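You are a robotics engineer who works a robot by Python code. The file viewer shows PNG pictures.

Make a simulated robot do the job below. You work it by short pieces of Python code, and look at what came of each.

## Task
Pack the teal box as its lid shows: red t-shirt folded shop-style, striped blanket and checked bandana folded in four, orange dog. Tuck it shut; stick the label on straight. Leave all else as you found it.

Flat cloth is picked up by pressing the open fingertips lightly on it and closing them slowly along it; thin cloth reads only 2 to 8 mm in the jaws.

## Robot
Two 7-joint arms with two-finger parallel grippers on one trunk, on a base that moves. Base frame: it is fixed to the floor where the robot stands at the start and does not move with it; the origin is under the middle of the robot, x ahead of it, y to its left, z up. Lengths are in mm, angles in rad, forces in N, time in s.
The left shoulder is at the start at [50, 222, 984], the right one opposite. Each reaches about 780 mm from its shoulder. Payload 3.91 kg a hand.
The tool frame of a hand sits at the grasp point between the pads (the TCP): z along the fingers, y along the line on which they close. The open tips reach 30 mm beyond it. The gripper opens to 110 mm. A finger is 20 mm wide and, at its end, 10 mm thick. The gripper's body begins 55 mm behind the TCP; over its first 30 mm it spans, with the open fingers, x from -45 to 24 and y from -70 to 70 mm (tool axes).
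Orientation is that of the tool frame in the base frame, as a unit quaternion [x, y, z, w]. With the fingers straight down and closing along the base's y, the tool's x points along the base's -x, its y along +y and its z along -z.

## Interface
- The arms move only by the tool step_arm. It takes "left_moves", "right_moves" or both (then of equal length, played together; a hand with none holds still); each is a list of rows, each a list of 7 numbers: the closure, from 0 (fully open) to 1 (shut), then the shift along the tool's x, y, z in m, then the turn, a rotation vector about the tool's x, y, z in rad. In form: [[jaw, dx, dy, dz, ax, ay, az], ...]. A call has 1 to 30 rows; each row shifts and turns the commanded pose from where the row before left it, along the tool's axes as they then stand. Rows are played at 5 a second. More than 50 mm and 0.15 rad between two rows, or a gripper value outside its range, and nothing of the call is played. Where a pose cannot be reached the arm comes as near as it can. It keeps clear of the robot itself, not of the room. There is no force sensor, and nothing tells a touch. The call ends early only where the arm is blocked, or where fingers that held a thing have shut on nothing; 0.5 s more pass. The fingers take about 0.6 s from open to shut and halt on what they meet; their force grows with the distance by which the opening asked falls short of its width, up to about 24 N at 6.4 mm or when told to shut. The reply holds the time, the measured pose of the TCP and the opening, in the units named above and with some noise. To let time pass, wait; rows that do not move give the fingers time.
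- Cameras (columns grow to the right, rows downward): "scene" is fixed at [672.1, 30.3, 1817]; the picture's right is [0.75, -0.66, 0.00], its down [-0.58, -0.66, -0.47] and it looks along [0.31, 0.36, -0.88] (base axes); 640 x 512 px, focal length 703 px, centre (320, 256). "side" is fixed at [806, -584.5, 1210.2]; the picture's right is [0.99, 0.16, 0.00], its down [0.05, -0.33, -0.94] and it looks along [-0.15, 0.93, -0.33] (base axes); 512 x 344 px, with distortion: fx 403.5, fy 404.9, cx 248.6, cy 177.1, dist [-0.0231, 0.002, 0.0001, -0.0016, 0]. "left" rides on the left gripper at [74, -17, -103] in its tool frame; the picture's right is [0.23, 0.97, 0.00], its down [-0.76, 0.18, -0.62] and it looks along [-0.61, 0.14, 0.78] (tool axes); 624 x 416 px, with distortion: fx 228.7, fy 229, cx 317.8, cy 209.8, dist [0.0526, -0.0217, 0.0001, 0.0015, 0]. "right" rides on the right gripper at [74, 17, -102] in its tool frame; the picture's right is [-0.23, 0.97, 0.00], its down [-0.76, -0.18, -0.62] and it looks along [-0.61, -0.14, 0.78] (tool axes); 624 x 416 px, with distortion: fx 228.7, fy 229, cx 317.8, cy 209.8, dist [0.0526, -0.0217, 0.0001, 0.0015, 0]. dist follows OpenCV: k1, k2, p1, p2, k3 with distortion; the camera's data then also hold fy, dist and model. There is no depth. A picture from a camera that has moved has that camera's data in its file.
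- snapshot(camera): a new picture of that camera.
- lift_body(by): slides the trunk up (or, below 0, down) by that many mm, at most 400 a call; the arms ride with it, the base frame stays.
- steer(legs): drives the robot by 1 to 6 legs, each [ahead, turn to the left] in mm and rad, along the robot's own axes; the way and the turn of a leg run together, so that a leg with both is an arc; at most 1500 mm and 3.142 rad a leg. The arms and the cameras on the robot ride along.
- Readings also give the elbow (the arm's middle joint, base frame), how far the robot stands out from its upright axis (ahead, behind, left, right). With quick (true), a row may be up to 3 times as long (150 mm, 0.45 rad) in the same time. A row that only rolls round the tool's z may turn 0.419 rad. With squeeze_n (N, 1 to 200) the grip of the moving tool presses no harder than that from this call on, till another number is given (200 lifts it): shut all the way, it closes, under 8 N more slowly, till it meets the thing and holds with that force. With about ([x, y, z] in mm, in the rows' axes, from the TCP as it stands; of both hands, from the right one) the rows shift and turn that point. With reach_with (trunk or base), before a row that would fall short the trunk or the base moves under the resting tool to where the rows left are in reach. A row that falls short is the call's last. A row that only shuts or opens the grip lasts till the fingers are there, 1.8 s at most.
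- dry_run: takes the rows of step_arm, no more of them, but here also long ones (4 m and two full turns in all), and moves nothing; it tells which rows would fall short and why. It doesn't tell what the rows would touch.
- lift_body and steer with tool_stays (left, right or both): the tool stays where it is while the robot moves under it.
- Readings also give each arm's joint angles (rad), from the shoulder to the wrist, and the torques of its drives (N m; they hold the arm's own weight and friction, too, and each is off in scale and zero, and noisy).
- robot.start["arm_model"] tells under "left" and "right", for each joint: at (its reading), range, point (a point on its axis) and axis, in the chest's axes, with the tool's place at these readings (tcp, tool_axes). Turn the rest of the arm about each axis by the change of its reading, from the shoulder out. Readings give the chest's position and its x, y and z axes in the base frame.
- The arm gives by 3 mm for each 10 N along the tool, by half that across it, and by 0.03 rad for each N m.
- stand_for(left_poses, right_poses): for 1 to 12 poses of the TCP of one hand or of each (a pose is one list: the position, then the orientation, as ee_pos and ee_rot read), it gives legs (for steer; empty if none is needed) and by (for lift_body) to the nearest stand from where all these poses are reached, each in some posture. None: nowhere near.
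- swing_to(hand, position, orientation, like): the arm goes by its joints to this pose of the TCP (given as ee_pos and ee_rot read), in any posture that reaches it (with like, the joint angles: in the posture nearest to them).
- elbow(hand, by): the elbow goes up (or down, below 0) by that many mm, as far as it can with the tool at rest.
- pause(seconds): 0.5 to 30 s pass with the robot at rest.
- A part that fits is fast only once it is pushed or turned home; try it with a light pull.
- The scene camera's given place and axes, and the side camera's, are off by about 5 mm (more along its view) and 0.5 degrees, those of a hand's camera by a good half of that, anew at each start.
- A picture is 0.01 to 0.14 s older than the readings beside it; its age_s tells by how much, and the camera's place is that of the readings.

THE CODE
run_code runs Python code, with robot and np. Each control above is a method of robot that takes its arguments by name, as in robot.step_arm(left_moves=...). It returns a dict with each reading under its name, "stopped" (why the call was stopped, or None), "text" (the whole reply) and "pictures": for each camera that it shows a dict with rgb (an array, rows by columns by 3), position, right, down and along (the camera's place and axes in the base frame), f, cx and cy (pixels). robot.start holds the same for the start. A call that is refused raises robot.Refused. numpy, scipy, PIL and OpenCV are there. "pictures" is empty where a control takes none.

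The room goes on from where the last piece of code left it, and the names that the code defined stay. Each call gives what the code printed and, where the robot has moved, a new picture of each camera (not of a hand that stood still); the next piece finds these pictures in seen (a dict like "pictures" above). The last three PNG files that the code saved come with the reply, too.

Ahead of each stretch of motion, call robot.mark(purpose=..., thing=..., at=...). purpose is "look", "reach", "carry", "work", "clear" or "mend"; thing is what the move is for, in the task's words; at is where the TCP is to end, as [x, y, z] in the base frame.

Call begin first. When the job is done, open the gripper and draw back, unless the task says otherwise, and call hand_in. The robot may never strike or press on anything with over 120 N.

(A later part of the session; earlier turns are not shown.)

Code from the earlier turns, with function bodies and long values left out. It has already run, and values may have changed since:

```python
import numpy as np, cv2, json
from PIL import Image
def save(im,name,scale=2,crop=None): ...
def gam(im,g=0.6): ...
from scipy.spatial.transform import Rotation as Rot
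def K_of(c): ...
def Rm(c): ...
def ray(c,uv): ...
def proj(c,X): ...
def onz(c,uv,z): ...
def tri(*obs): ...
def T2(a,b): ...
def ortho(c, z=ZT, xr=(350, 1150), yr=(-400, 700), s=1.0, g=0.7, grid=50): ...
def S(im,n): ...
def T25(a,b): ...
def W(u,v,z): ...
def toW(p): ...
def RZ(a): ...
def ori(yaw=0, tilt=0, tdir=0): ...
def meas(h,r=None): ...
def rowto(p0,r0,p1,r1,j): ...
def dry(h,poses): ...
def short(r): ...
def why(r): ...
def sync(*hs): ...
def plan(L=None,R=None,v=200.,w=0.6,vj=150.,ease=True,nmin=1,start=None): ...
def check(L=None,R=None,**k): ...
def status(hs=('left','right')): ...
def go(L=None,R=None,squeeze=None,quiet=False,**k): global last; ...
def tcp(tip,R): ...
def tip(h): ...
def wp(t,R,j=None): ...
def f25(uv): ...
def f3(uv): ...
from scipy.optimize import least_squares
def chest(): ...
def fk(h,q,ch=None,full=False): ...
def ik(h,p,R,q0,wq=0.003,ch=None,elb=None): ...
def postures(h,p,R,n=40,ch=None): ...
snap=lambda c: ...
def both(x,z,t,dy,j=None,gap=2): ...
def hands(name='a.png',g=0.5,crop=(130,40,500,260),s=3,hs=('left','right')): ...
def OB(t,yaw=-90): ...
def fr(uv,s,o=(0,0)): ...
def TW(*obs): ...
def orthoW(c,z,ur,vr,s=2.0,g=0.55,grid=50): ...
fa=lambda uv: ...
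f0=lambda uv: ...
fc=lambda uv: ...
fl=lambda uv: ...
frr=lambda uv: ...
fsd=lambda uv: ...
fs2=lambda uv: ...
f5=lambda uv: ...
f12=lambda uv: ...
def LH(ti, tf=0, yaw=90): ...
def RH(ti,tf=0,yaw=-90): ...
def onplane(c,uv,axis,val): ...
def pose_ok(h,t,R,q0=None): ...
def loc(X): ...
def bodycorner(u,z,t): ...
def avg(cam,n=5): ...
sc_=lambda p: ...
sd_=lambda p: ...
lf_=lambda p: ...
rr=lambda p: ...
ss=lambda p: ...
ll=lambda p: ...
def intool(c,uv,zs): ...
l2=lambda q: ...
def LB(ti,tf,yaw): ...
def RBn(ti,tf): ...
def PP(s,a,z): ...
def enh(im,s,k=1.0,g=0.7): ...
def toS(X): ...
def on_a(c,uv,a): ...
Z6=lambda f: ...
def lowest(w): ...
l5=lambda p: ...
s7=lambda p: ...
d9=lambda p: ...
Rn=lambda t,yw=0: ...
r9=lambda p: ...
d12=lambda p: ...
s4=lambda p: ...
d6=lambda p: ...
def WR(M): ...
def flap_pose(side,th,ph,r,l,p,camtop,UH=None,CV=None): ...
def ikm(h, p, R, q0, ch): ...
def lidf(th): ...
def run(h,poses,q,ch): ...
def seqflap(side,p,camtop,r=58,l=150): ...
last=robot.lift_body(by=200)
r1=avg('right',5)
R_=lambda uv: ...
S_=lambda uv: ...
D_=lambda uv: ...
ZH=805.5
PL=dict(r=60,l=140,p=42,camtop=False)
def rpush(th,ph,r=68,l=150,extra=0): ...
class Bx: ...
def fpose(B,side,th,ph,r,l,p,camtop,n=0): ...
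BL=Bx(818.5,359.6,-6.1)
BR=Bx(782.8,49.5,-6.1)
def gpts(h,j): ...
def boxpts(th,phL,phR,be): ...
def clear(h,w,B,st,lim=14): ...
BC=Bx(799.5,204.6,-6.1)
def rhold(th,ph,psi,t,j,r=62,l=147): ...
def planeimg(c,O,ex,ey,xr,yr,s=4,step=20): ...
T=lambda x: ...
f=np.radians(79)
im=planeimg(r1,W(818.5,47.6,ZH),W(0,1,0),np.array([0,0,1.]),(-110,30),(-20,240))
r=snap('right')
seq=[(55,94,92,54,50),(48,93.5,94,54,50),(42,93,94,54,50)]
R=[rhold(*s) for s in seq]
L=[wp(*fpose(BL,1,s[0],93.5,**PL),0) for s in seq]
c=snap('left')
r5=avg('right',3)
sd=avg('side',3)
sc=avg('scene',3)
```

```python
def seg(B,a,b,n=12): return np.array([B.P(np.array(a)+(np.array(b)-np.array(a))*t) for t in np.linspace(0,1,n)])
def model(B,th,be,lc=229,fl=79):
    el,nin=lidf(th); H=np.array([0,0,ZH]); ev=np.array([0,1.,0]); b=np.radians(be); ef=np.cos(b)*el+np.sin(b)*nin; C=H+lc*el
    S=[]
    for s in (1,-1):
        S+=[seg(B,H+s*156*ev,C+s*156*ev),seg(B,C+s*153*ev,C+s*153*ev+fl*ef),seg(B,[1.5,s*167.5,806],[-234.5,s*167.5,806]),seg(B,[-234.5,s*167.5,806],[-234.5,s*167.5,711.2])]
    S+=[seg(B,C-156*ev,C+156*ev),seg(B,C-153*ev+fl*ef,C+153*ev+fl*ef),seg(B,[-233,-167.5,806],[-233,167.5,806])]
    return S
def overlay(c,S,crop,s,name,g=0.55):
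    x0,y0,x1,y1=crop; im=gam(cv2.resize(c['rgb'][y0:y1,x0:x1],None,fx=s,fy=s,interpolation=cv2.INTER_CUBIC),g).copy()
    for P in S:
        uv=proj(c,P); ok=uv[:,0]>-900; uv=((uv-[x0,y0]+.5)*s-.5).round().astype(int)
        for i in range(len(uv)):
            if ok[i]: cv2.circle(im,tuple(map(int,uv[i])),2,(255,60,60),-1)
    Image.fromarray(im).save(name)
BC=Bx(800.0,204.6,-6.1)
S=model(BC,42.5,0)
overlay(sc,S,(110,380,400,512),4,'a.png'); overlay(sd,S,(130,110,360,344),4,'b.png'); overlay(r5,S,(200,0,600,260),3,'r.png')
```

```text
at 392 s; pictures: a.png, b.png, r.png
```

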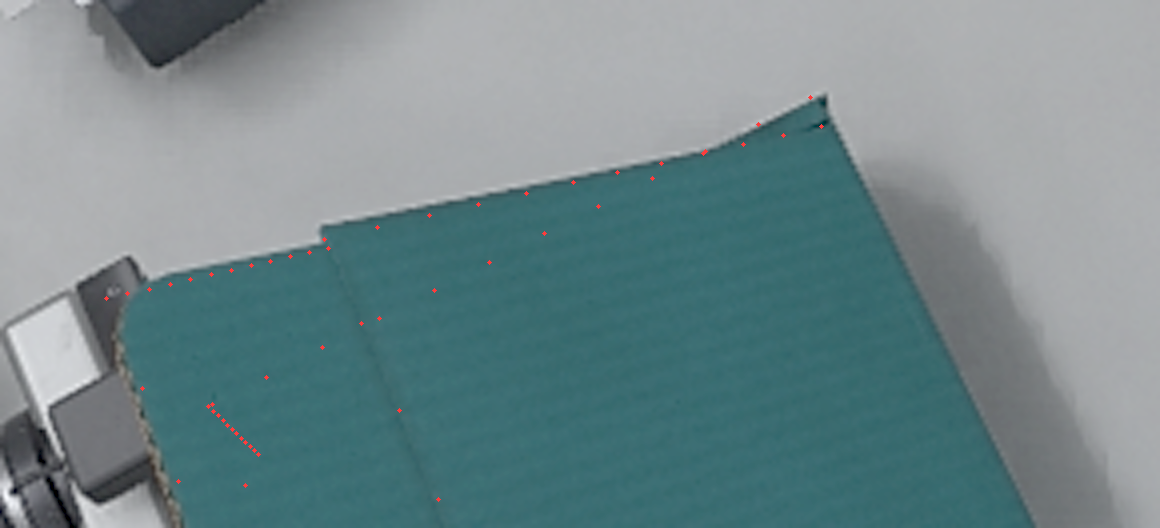

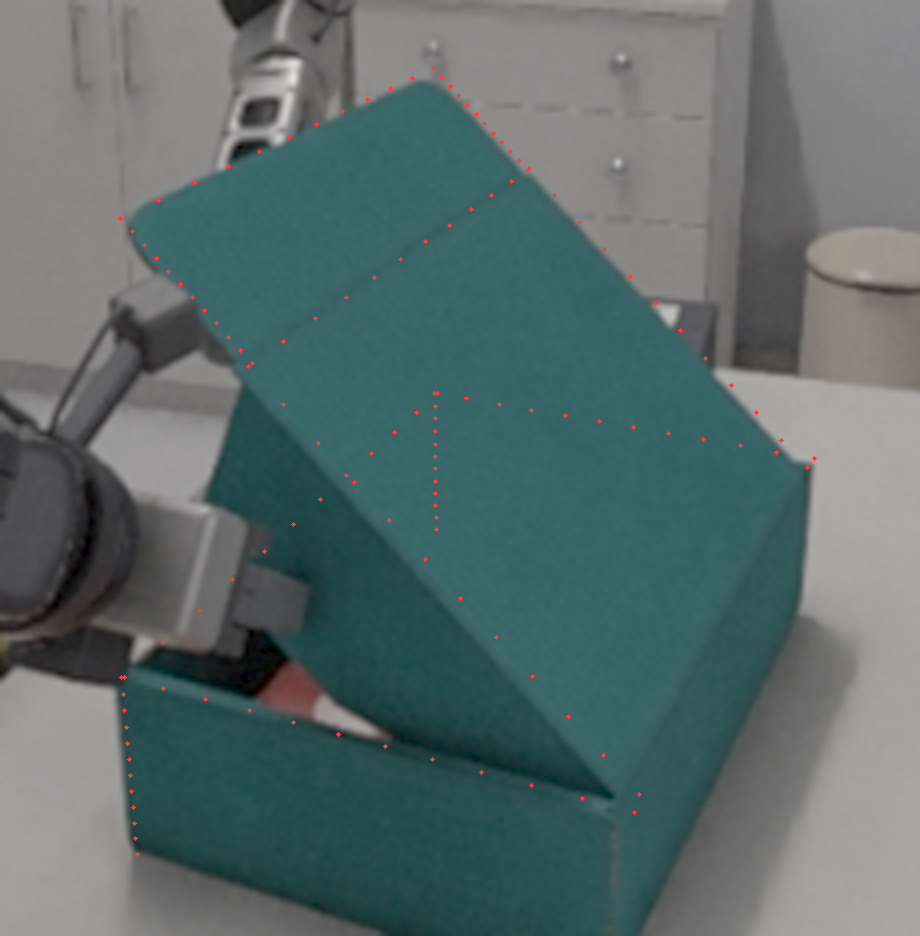

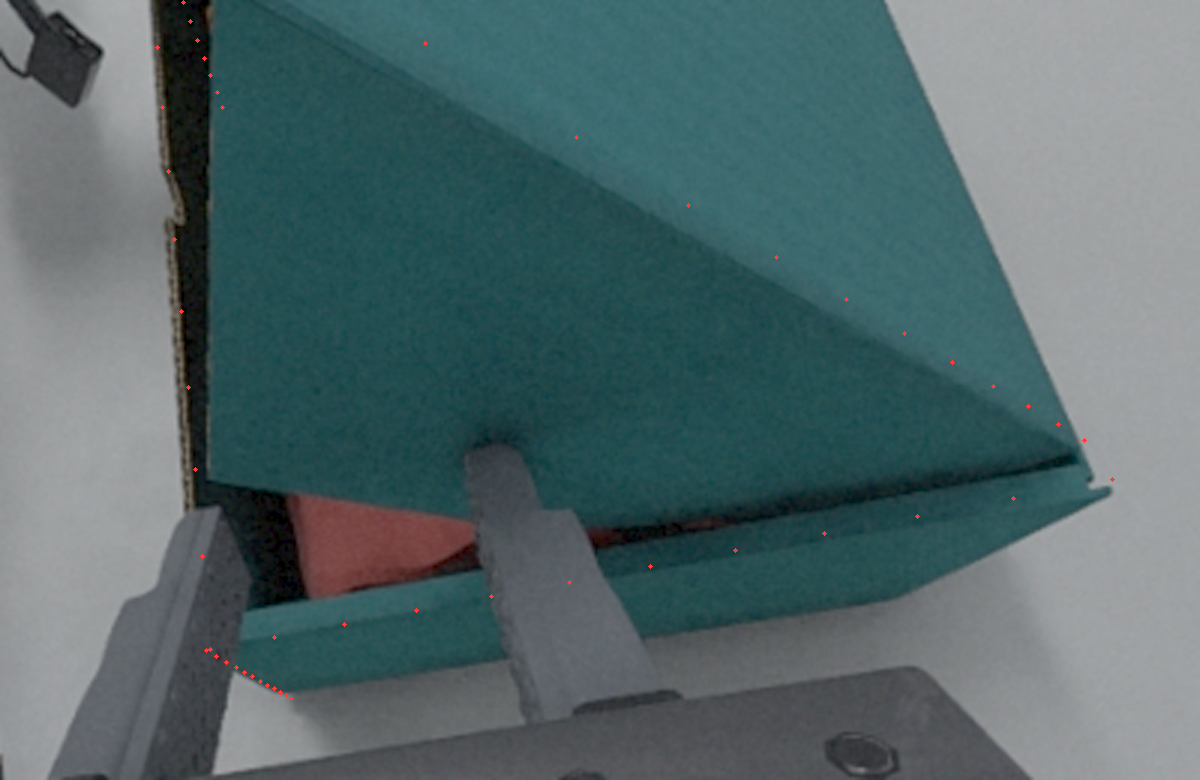

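```python
BC=Bx(799.0,204.6,-6.1); LC=229.5
def vpose(th,be,tf,w=None,s=52,vb=-10,lift=0,B=None,dw=0):
    B=B or BC
    el,nin=lidf(th); b=np.radians(be); ef=np.cos(b)*el+np.sin(b)*nin; no=np.sin(b)*el-np.cos(b)*nin
    C=np.array([0,vb,ZH])+LC*el; t=np.radians(tf); ty=np.array([np.cos(t),0,np.sin(t)])
    if ty@no>0: N=C+(s+10)*ef+(1.5+lift)*no+10*ty       # outer corner of the near tip touches
    else: N=C+s*ef+(1.5+lift)*no
    wt=(1.5-(N-C)@(-nin))/(ty@(-nin))                   # opening at which the far tip meets the lid
    if w is None: w=wt+dw
    R=B.turn(RH(0,tf)); return wp(B.P(N+w/2*ty),R,float(w)),round(float(wt),1)
TH=42.5
for be in (0,20,40,60,75,90,104):
    w_,wt=vpose(TH,be,0,100); print(be,wt,np.round(BC.to(w_[0]+w_[1].apply([0,0,30]))),clear('right',w_,BC,(TH,93,91,be),20))
app=[wp(BC.P([-176,-192,872]),BC.turn(RH(52,0)),56),wp(BC.P([-180,-205,950]),BC.turn(RH(40,0)),72),wp(BC.P([-172,-170,1028]),BC.turn(RH(22,0)),90),wp(BC.P([-162,-70,1034]),BC.turn(RH(6,0)),100),vpose(TH,0,0,100,lift=10)[0]]
rows,poses=plan(R=app,v=220)
for w_ in poses['right']: print(np.round(BC.to(w_[0]+w_[1].apply([0,0,30]))),clear('right',w_,BC,(TH,93,91,0),22))
sweep=[vpose(TH,be,0,100)[0] for be in (0,15,30,45,60,75,90,104)]
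check(R=app+sweep+[vpose(th,104,TH-th)[0] for th in (35,27,20,16)])
```

```text
0 -10.0 [-154.  -10. 1004.] {'f-/front': 1.5}
20 21.5 [-166.  -10.  986.] {'f-/front': 2.1}
40 49.5 [-171.  -10.  965.] {'f-/front': 2.6}
60 67.8 [-169.  -10.  946.] {'f-/front': 3.0}
75 76.0 [-164.  -10.  934.] {'f+/lid': 17.8, 'f-/front': 3.0}
90 79.2 [-155.  -10.  923.] {'f+/lid': 15.6, 'f-/front': 3.0}
104 77.4 [-145.  -10.  916.] {'f+/lid': 16.8, 'f-/front': 3.0}
[-175. -181.  864.] {'f+/sR': 19.9, 'f-/sR': 20.8}
[-178. -198.  891.] {}
[-180. -204.  935.] {}
[-179. -204.  971.] {}
[-176. -192. 1006.] {}
[-173. -173. 1027.] {'f-/front': 21.1}
[-169. -145. 1031.] {'f-/front': 15.4}
[-166. -103. 1034.] {'f-/front': 18.9}
[-161.  -62. 1033.] {'f-/front': 20.4}
[-152.  -26. 1020.] {'f-/front': 14.7}
[-147.  -10. 1011.] {'f-/front': 11.5}
dry 18 rows: every row is in reach
at 392 s; pictures: scene, side
```

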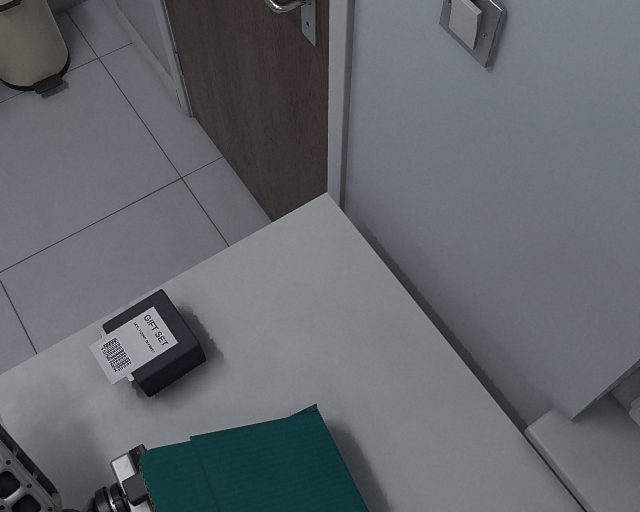

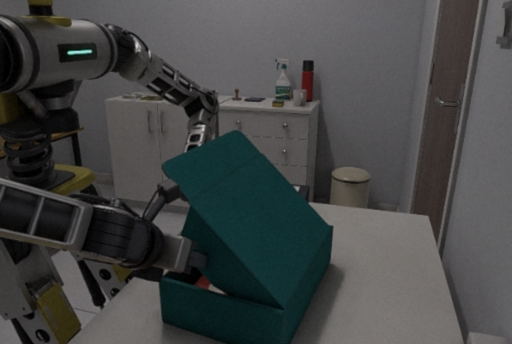

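```python
app=[wp(BC.P([-176,-192,872]),BC.turn(RH(52,0)),56),wp(BC.P([-180,-205,950]),BC.turn(RH(40,0)),72),wp(BC.P([-172,-170,1032]),BC.turn(RH(22,0)),88),wp(BC.P([-163,-70,1036]),BC.turn(RH(6,0)),92),vpose(TH,0,0,92,lift=7)[0]]
robot.mark(purpose='reach',thing="teal box: the lid's front flap",at=list(map(float,app[-1][0])))
go(R=app,v=[160,240,240,240,160],quiet=True)
r6=avg('right',2); sd6=avg('side',2)
save(gam(r6['rgb']),'r.png',2); overlay(sd6,model(BC,TH,0),(130,110,360,344),4,'b.png'); status()
```

```text
left tcp [687.1 286.8 856.5] err [-0.43 -0.38  1.8 ] rot err mrad [ -5.81 -13.56 -10.62] grip 2.4 | q [0.792, 0.757, -1.899, 1.84, -1.056, -1.37, 2.189] | tq [7.39, 1.32, 3.98, 2.45, -0.1, -0.21, -0.12] elbow [479.0, 561.0, 1019.0]
right tcp [ 666.   126.7 1038.6] err [-1.4   0.57 -0.1 ] rot err mrad [-1.24  1.57 -2.72] grip 92.3 | q [1.911, 0.244, -1.847, 1.613, -1.239, 1.381, -0.11] | tq [19.93, 1.22, 6.5, -1.34, -0.03, -0.18, -0.04] elbow [552.0, -133.0, 1277.1]
t 394.6 chest [243.0, 163.7, 1184.3]
at 395 s; pictures: scene, right, side, r.png, b.png
```

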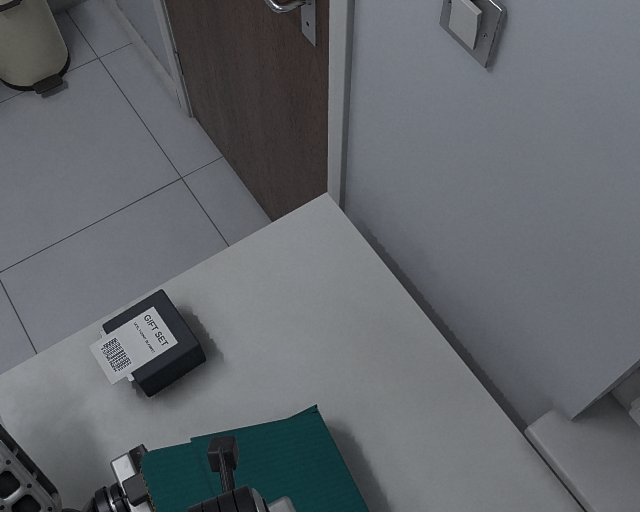

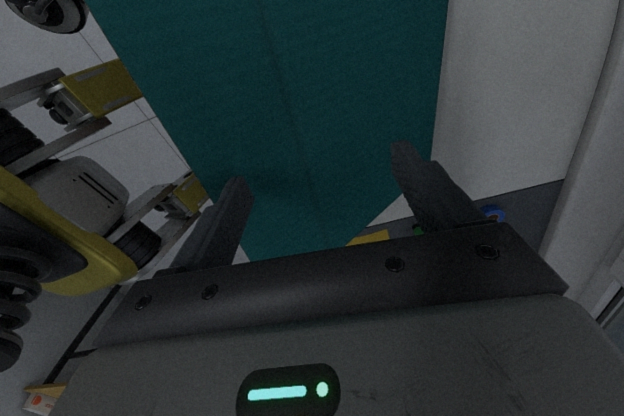

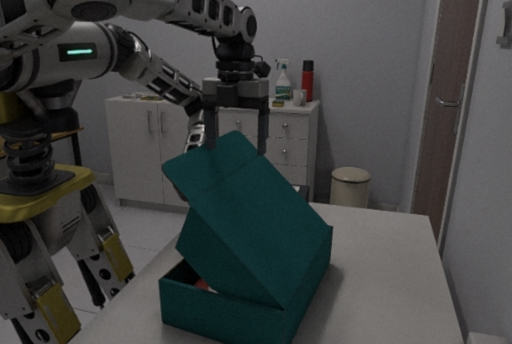

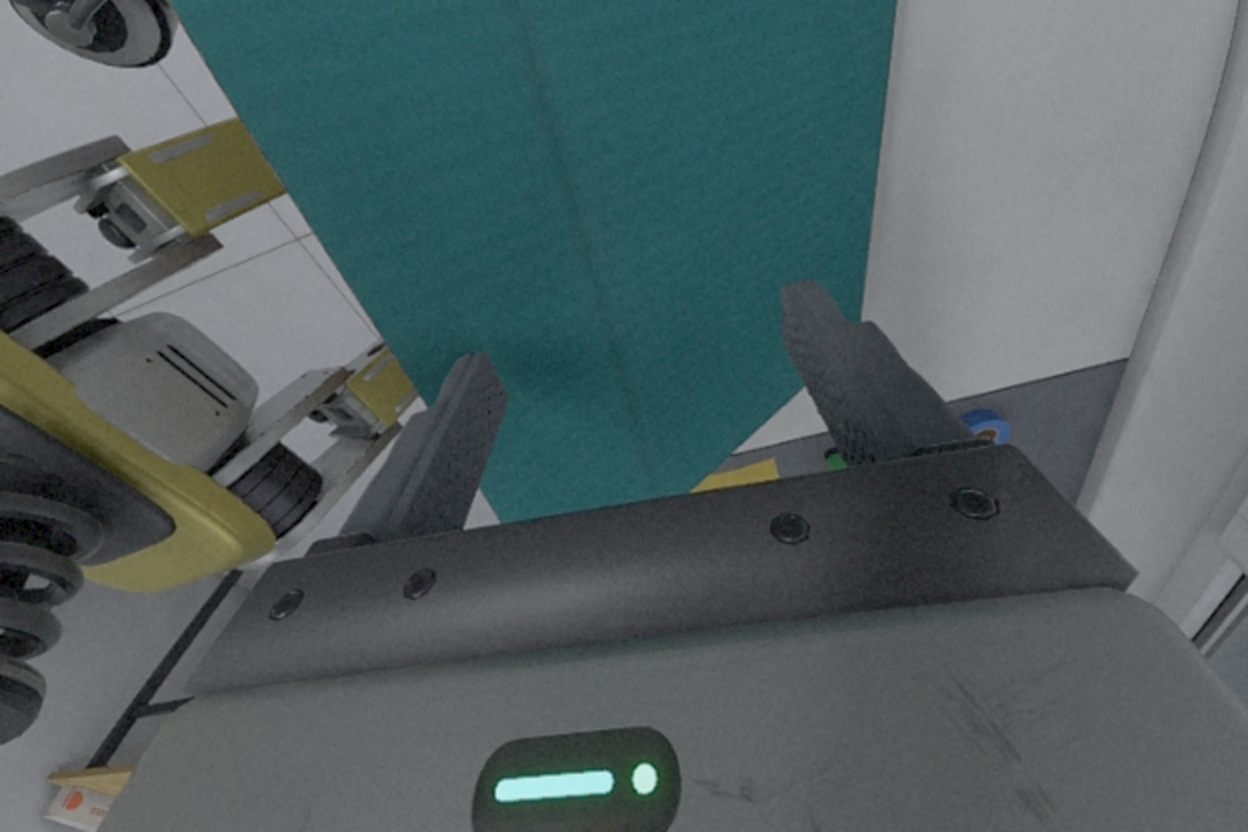

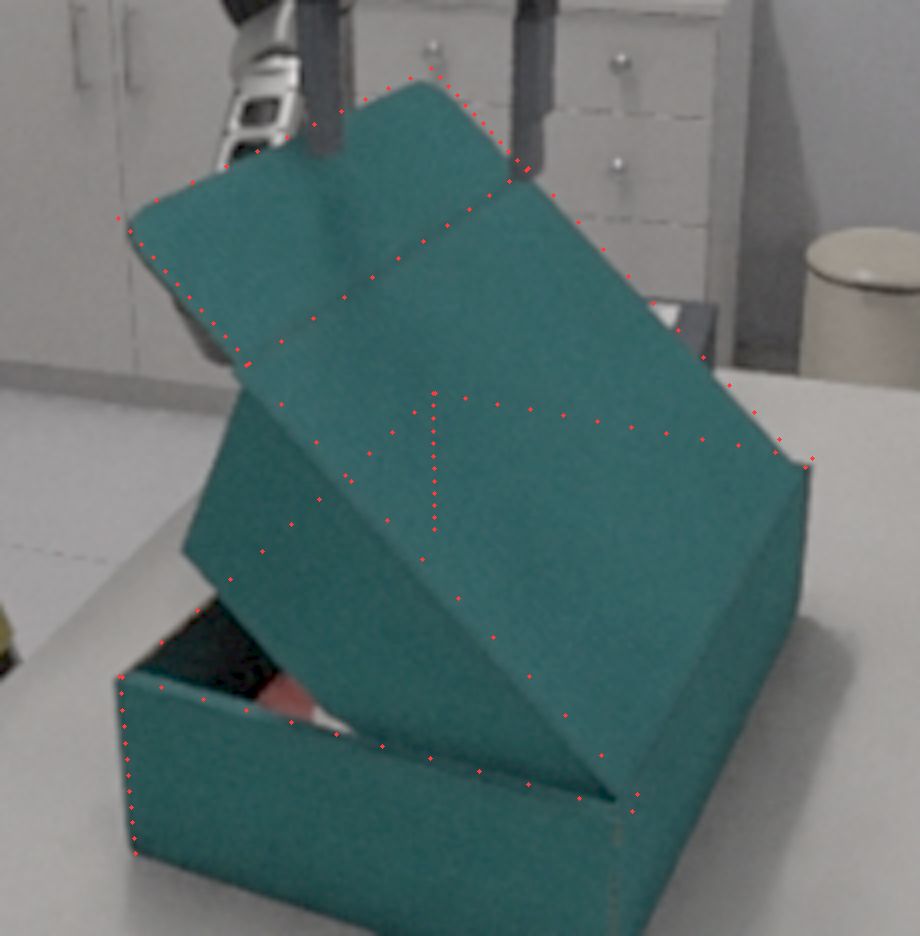

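```python
robot.mark(purpose='work',thing="teal box: bend the front flap down",at=list(map(float,vpose(TH,104,0)[0][0])))
go(R=[vpose(TH,be,0,92)[0] for be in (0,12,24,36,48)],v=55)
r6=avg('right',2); sd6=avg('side',2); sc6=avg('scene',2)
save(gam(r6['rgb']),'r.png',2); overlay(sd6,model(BC,TH,48),(130,110,360,344),4,'b.png'); overlay(sc6,model(BC,TH,48),(110,380,400,512),4,'a.png')
```

```text
right tcp [644.1 132.4 990.5] err [-1.97  1.16  3.44] rot err mrad [ 6.04 14.95 -2.72] grip 92.9 | q [1.84, 0.241, -1.895, 1.702, -1.319, 1.286, -0.021] | tq [16.53, 0.52, 3.82, -1.27, -0.92, -0.08, -0.05] elbow [559.0, -133.1, 1256.0]
t 396.5 chest [242.9, 163.9, 1184.3]
at 396 s; pictures: scene, right, side, r.png, b.png, a.png
```

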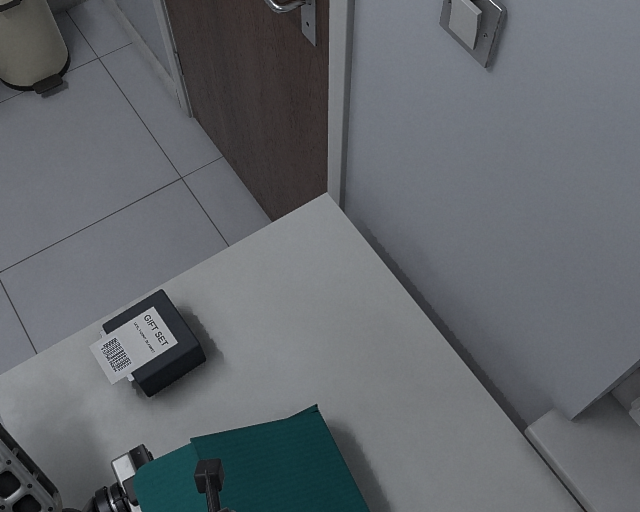

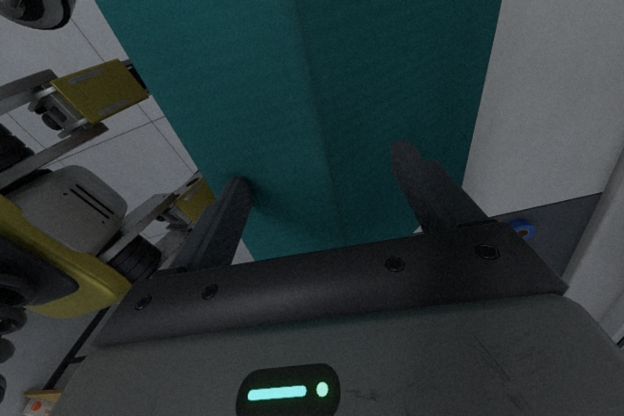

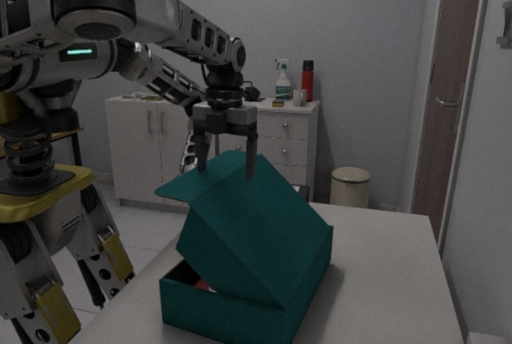

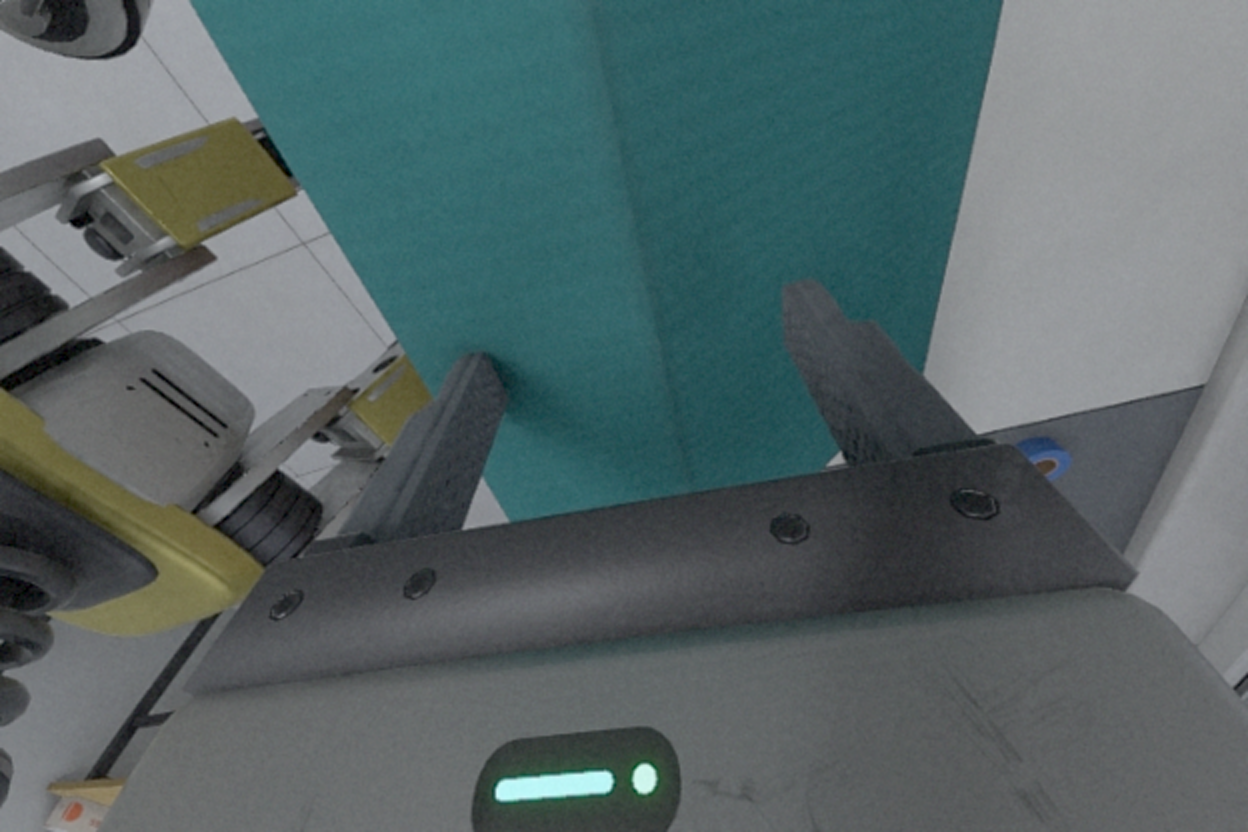

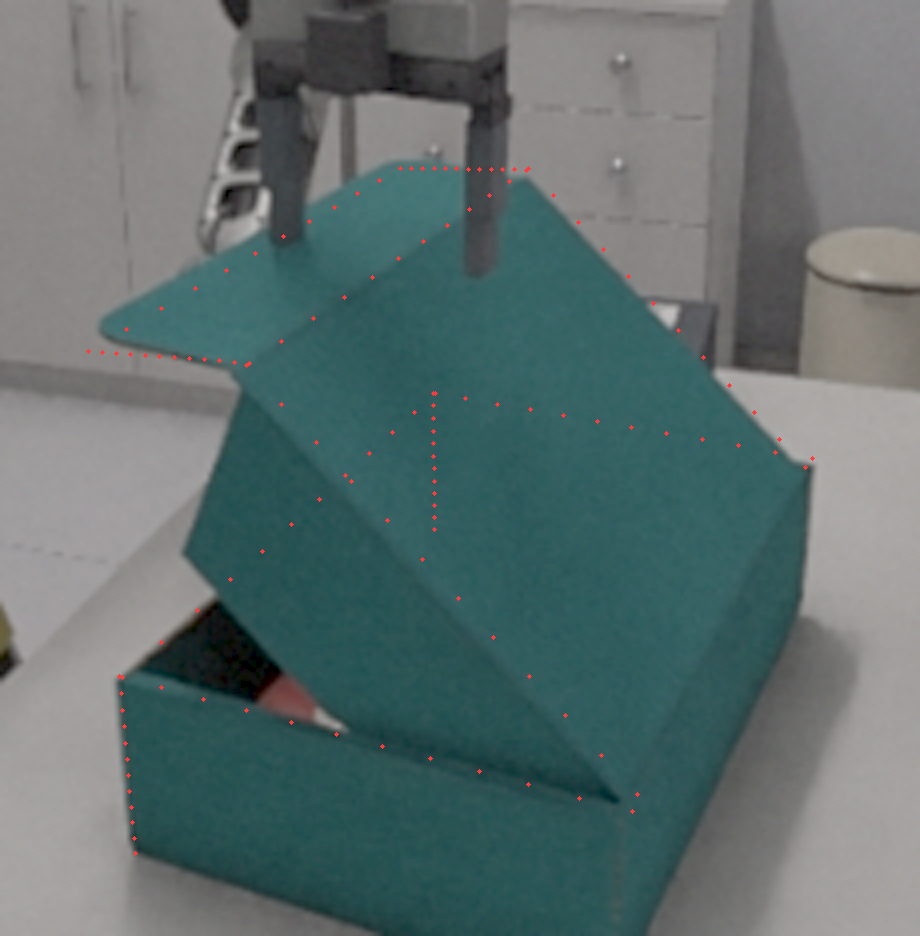

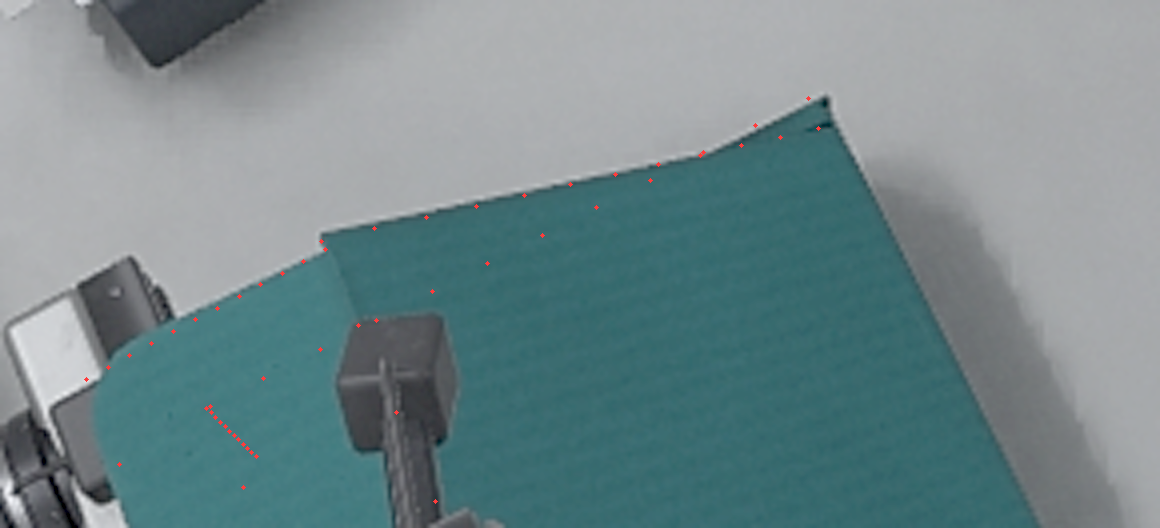

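```python
R=[vpose(TH,be,tf,w)[0] for be,tf,w in ((60,-1,92),(72,-2,90),(84,-3,88),(95,-4,85),(105,-5,81))]
print(vpose(TH,105,-5)[1],vpose(TH,102,-5)[1])
go(R=R,v=55)
r6=avg('right',2); sd6=avg('side',3); sc6=avg('scene',2); lc6=avg('left',3)
save(gam(r6['rgb']),'r.png',2); overlay(sd6,model(BC,TH,102),(130,110,360,344),4,'b.png'); overlay(lc6,model(BC,TH,102),(0,0,624,416),2,'c.png'); status()
```

```text
85.6 86.5
right tcp [667.3 126.8 948.5] err [-1.65  1.05  7.03] rot err mrad [-2.17 -4.44  2.95] grip 81.5 | q [1.724, 0.216, -1.923, 1.545, -1.318, 1.272, -0.157] | tq [12.51, 0.23, 1.85, -1.49, -0.43, -0.53, 0.17] elbow [567.0, -127.0, 1223.0]
t 398.3 chest [242.8, 164.0, 1184.3]
left tcp [688.3 288.5 853.5] err [ 0.77  1.32 -1.2 ] rot err mrad [ 4.98 -5.67  7.73] grip 2.4 | q [0.789, 0.749, -1.894, 1.831, -1.037, -1.379, 2.175] | tq [11.45, 0.66, 7.3, 5.43, -2.13, -0.78, 0.09] elbow [480.0, 560.0, 1017.0]
right tcp [667.3 126.8 948.5] err [-1.65  1.05  7.03] rot err mrad [-2.17 -4.44  2.95] grip 81.5 | q [1.724, 0.216, -1.923, 1.545, -1.318, 1.272, -0.157] | tq [12.51, 0.23, 1.85, -1.49, -0.43, -0.53, 0.17] elbow [567.0, -127.0, 1223.0]
t 398.3 chest [242.8, 164.0, 1184.3]
at 398 s; pictures: scene, right, left, side, r.png, b.png, c.png
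```

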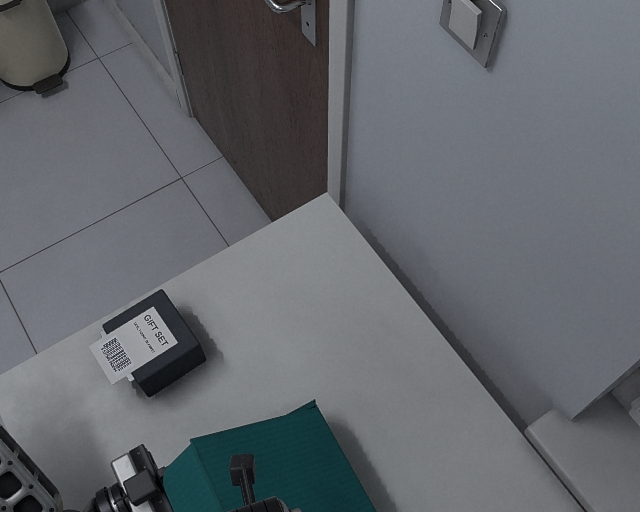

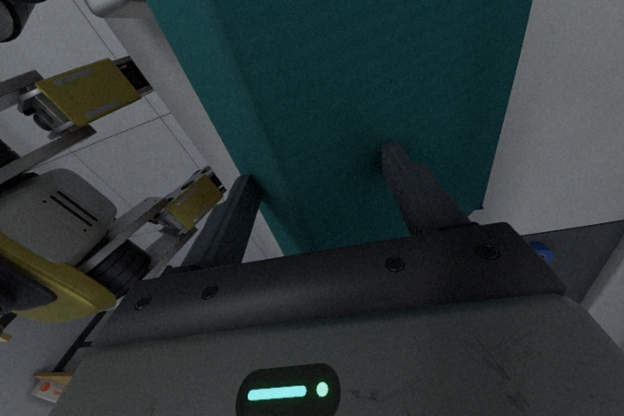

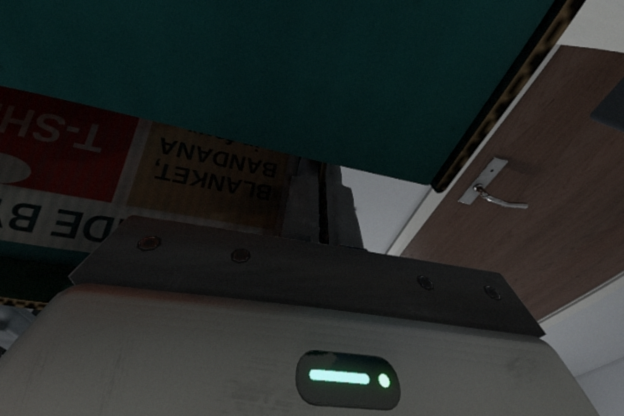

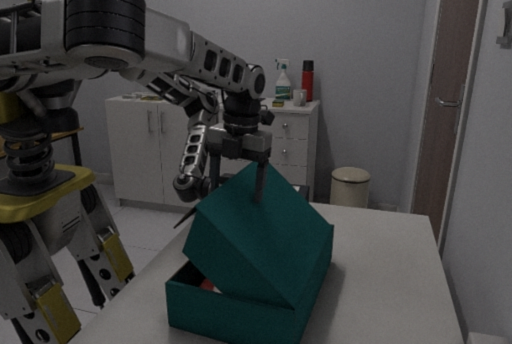

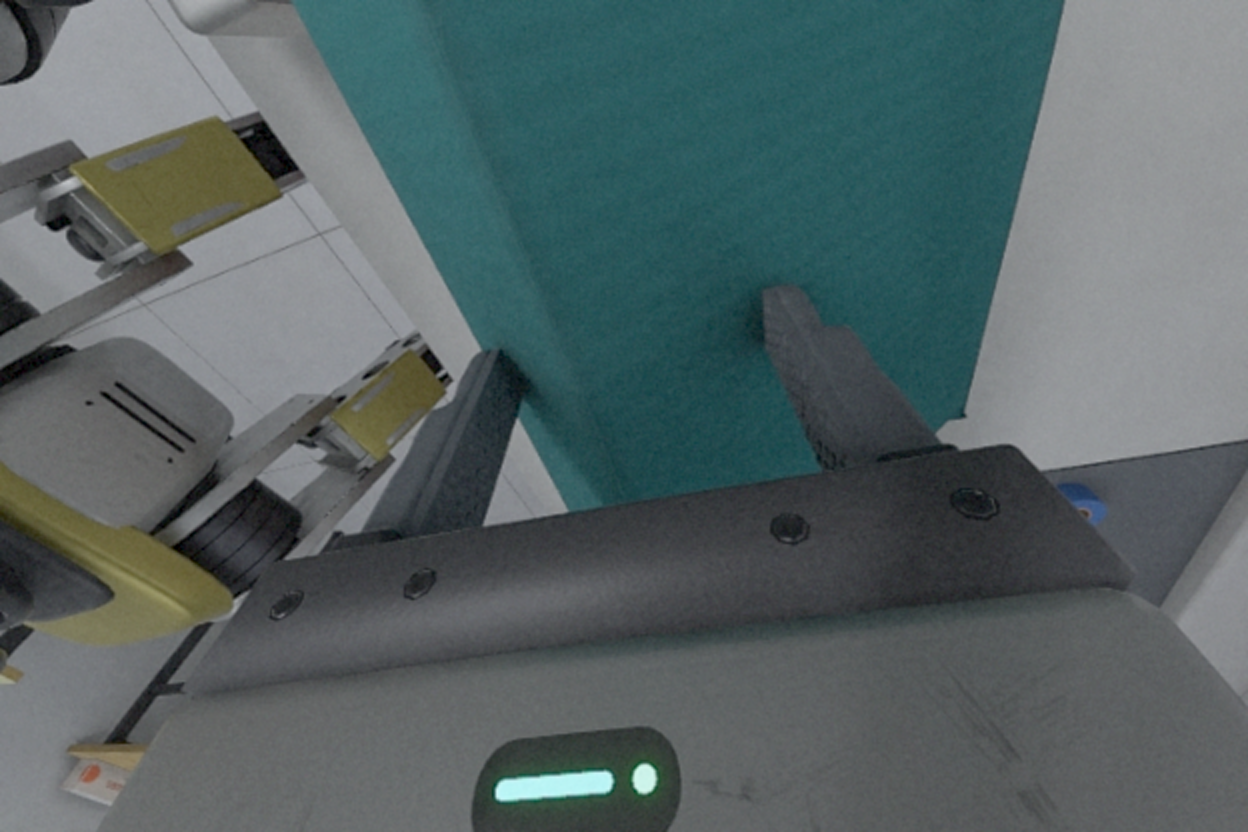

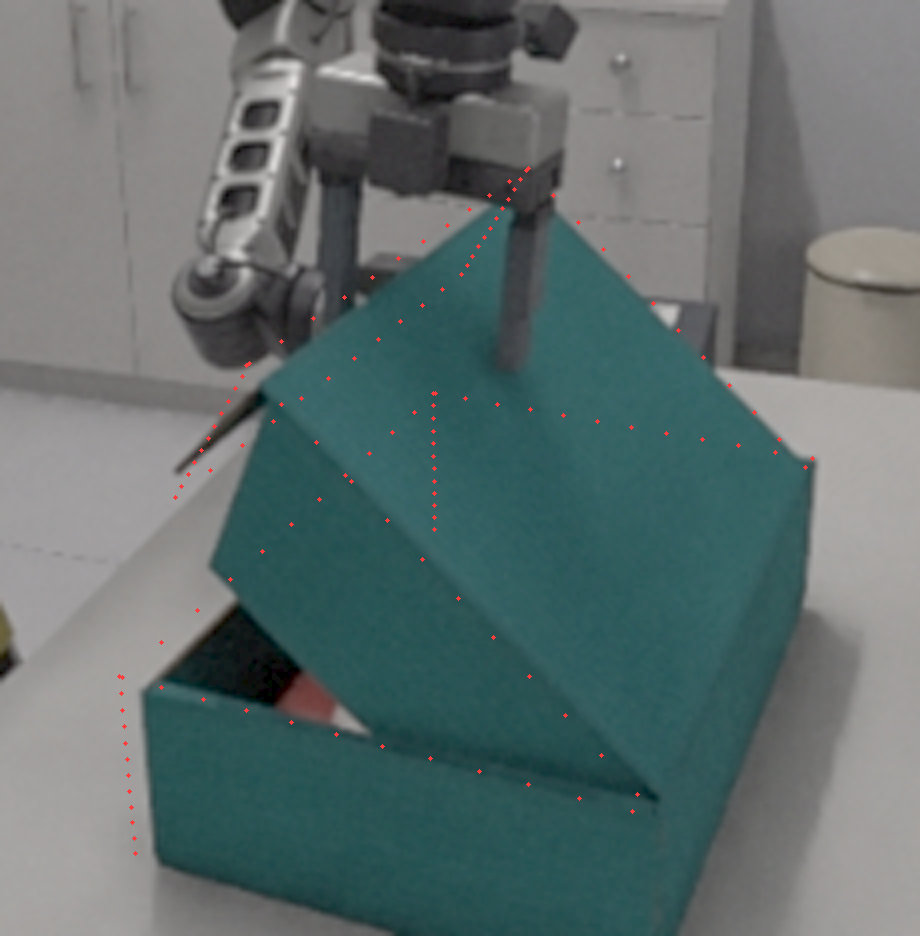

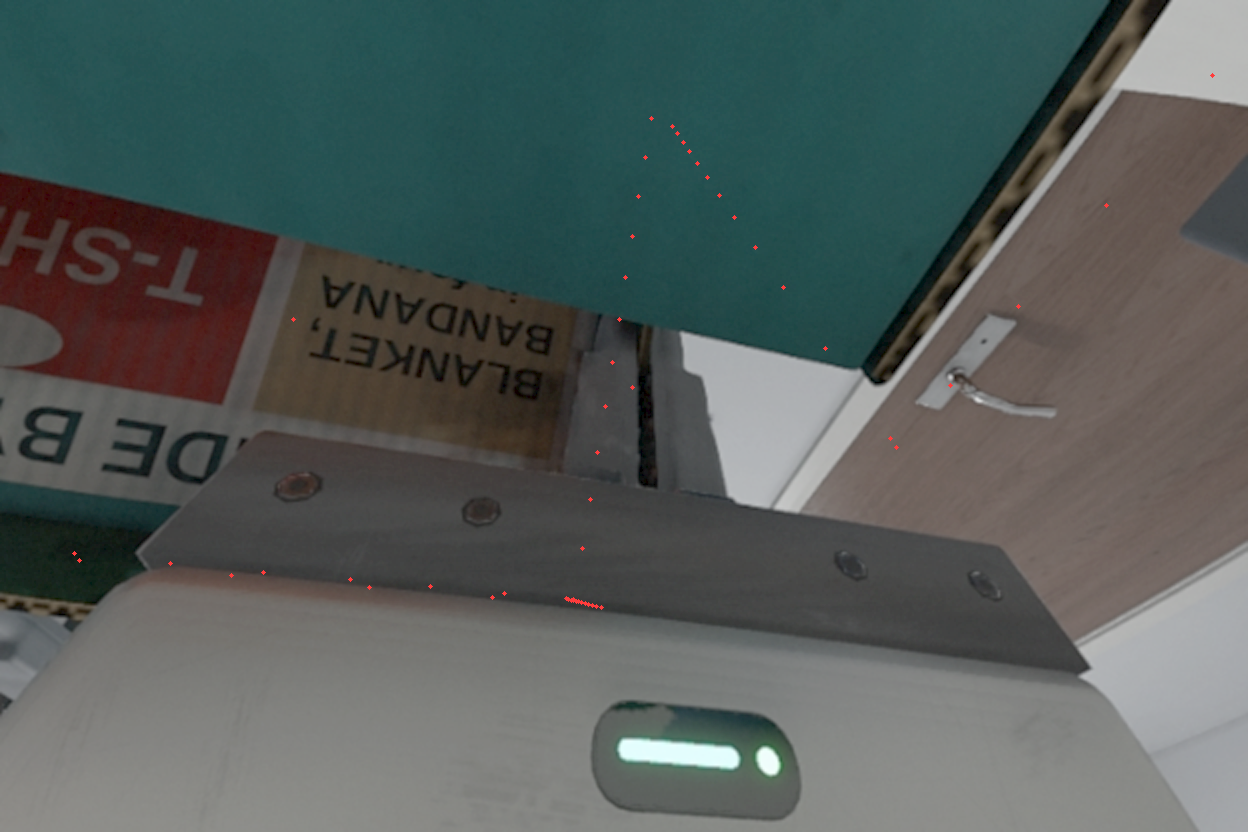

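```python
sd7=avg('side',6); sc7=avg('scene',5); r7=avg('right',5); lc7=avg('left',5)
save(enh(sd7['rgb'][140:344,150:350],5,k=0.6),'b.png',1)
save(enh(sc7['rgb'][380:512,130:400],4,k=0.6),'a.png',1)
save(enh(lc7['rgb'][200:340,0:200],5,k=0.6,g=0.55),'c.png',1)
```

```text
at 398 s; pictures: b.png, a.png, c.png
```

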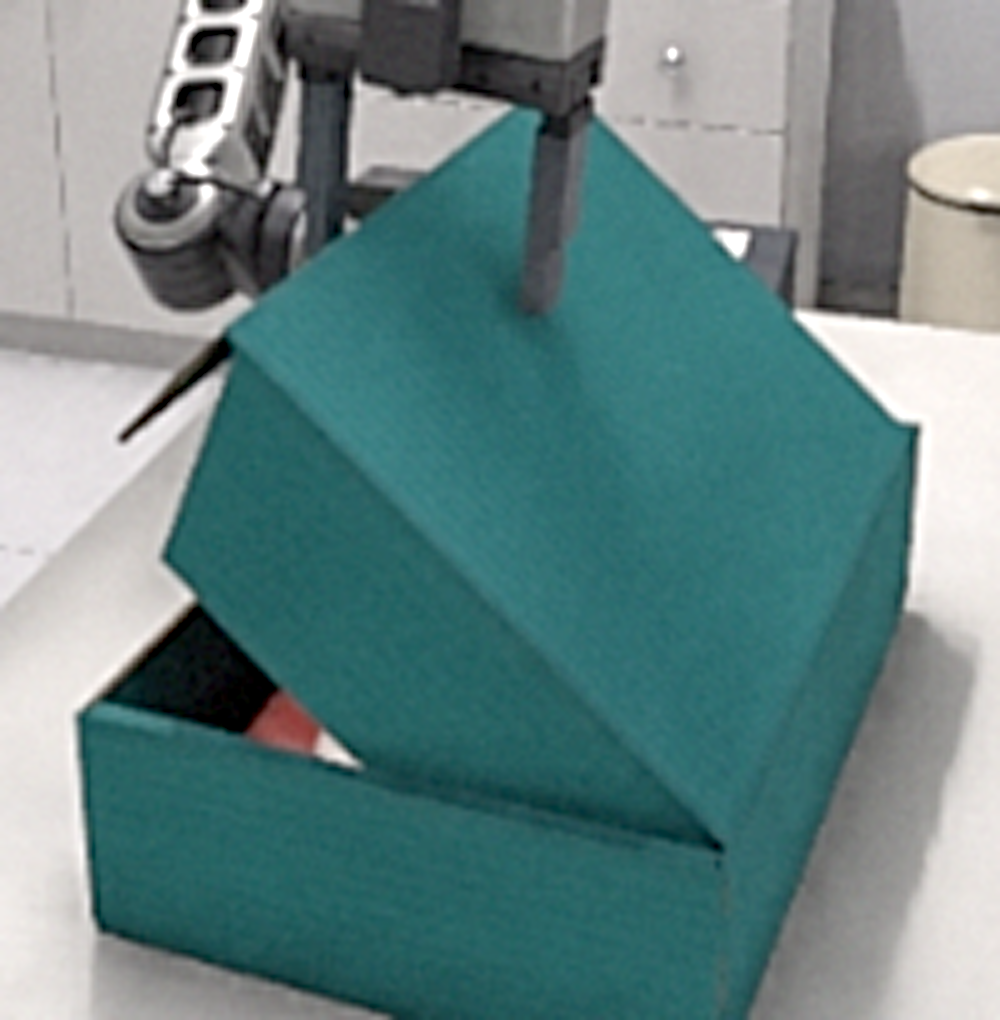

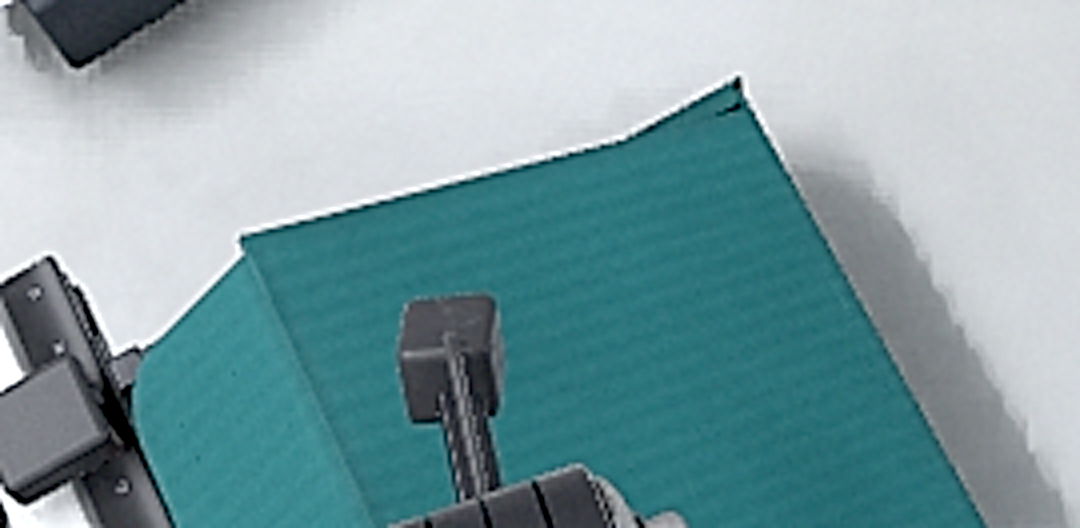

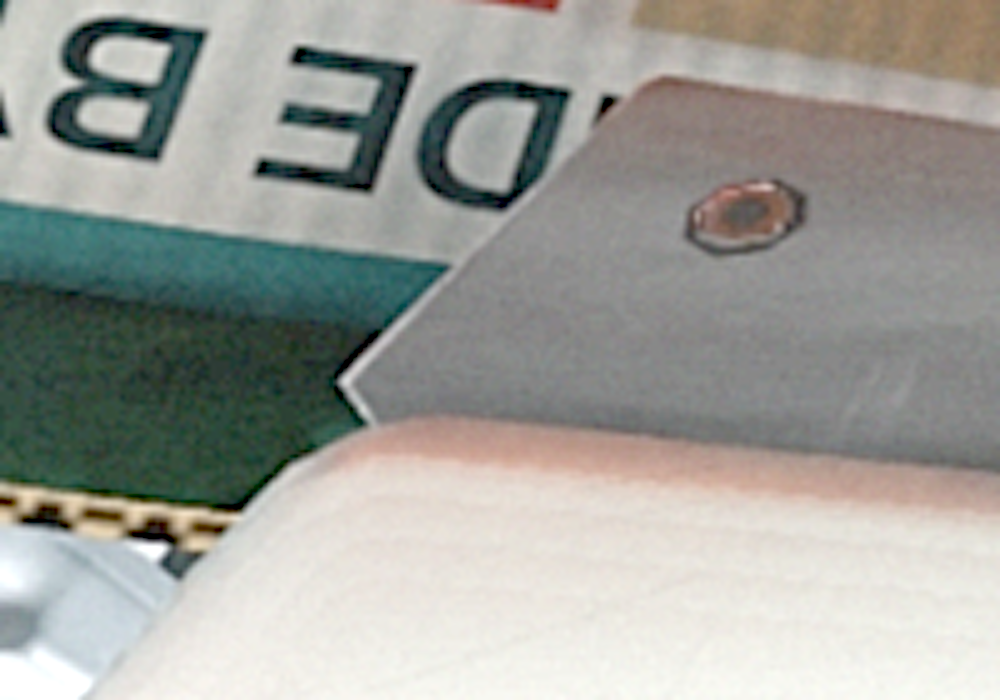

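```python
def bpts(x,lc=None,fl=80):
    u,v,yaw,th,be,roll,pitch,dz=x[:8]; lc=lc or LC
    el,nin=lidf(th); b=np.radians(be); ef=np.cos(b)*el+np.sin(b)*nin; no=np.sin(b)*el-np.cos(b)*nin
    H=np.array([0,0,ZH]); ev=np.array([0,1.,0]); C=H+lc*el; Co=C+1.5*(no-nin)/np.linalg.norm(no-nin); E=C+fl*ef
    d=dict(FRt=[-234.5,-167.5,806],FRb=[-234.5,-167.5,711.2],FLt=[-234.5,167.5,806],FLb=[-234.5,167.5,711.2],BLt=[1.5,167.5,806],BLb=[1.5,167.5,711.2],BRt=[1.5,-167.5,806],BRb=[1.5,-167.5,711.2],
           CR=Co-157.5*ev,CL=Co+157.5*ev,HR=H-157.5*ev-1.5*nin,HL=H+157.5*ev-1.5*nin,ER=E-153*ev,EL=E+153*ev,cR=C-153*ev,cL=C+153*ev,WR=[-233,-167.5,806],WL=[-233,167.5,806])
    B=Bx(u,v,yaw); Rr=Rot.from_euler('xy',[roll,pitch],degrees=True); c0=np.array([-117,0,711.2])
    return {k:B.P(Rr.apply(np.array(p,float)-c0)+c0+[0,0,dz]) for k,p in d.items()}
def fitbox(obs,x0,sig=(.5,.5,1.0),camsig=3.,show=True):
    cams=[]; 
    for c,_,_ in obs:
        if not any(c is k for k in cams): cams.append(c)
    def f(x):
        d=bpts(x); res=[]
        for c,uv,k in obs:
            i=[j for j,q in enumerate(cams) if q is c][0]; o,v=ray(c,uv); o=o+x[8+3*i:11+3*i]
            if isinstance(k,str): e=np.cross(d[k]-o,v); res+=list(e)
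            else:
                a,b=d[k[0]],d[k[1]]; n=np.cross(v,b-a); res.append((a-o)@n/np.linalg.norm(n))
        return np.r_[res,x[5:8]/np.array(sig),x[8:]/camsig]
    s=least_squares(f,np.r_[x0,np.zeros(3+3*len(cams))])
    if show: print('u v yaw th be roll pitch dz',np.round(s.x[:8],1),'rms',np.sqrt(np.mean(s.fun**2)).round(2),'cam',np.round(s.x[8:],1))
    return s.x
D=lambda uv,k:(sd7,fr(uv,5,(150,140)),k); Sx=lambda uv,k:(sc7,fr(uv,4,(130,380)),k); Lx=lambda uv,k:(lc7,fr(uv,5,(0,200)),k); Rx=lambda uv,k:(r7,fr(uv,2),k)
obs=[D((78,715),'FRt'),D((100,930),'FRb'),D((919,427),'BLt'),D((906,607),'BLb'),D((722,865),'BRt'),D((229,330),'CR'),D((120,441),('ER','EL')),D((510,110),('CR','CL')),
 Sx((740,77),'BLt'),Sx((980,525),('HR','HL')),Sx((241,237),'CL'),Sx((365,520),('CR','CL')),Sx((150,345),('cL','EL')),Sx((172,525),('ER','EL')),
 Lx((2,500),('ER','EL')),Lx((230,530),('ER','EL')),Lx((2,285),('cR','cL')),Lx((370,328),('cR','cL')),
 Rx((295,2),('ER','EL')),Rx((567,510),('ER','EL')),Rx((420,2),('CR','CL')),Rx((1063,2),('HR','HL')),Rx((966,417),'BRt')]
x=fitbox(obs,[805,204,-3,41,88])
x=fitbox(obs,[805,204,-3,41,88],sig=(2,2,5))
B=Bx(*x[:3]); p,R_=meas('right'); w=last['right_grip_width']
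el,nin=lidf(x[3]); b=np.radians(x[4]); ef=np.cos(b)*el+np.sin(b)*nin; no=np.sin(b)*el-np.cos(b)*nin; C=np.array([0,0,ZH])+LC*el
N=B.to(p+R_.apply([0,-w/2,30])); F=B.to(p+R_.apply([0,w/2,30]))
print('near s,n',(N-C)@ef,(N-C)@no,'far s,n',-(F-C)@el,-(F-C)@nin,'v',N[1],F[1])
```

```text
u v yaw th be roll pitch dz [808.9 210.3  -4.8  41.   86.7  -0.   -0.3  -0.5] rms 0.76 cam [ 3.  -3.8  5.9  0.8  2.6 -2.9 -4.1  0.9  1.   0.2  0.2  0.8]
u v yaw th be roll pitch dz [809.  210.5  -4.8  41.1  86.6  -0.1  -0.5  -2.6] rms 0.74 cam [ 3.1 -4.   4.3  0.5  2.6 -3.2 -3.7  0.8  0.5  0.1  0.5 -0.8]
near s,n 47.72462046232517 -0.4290780197565018 far s,n 63.238941688444626 0.6413541084659873 v -11.806017379128644 -13.40804908952535
at 398 s; pictures: none, as the robot has not moved
```

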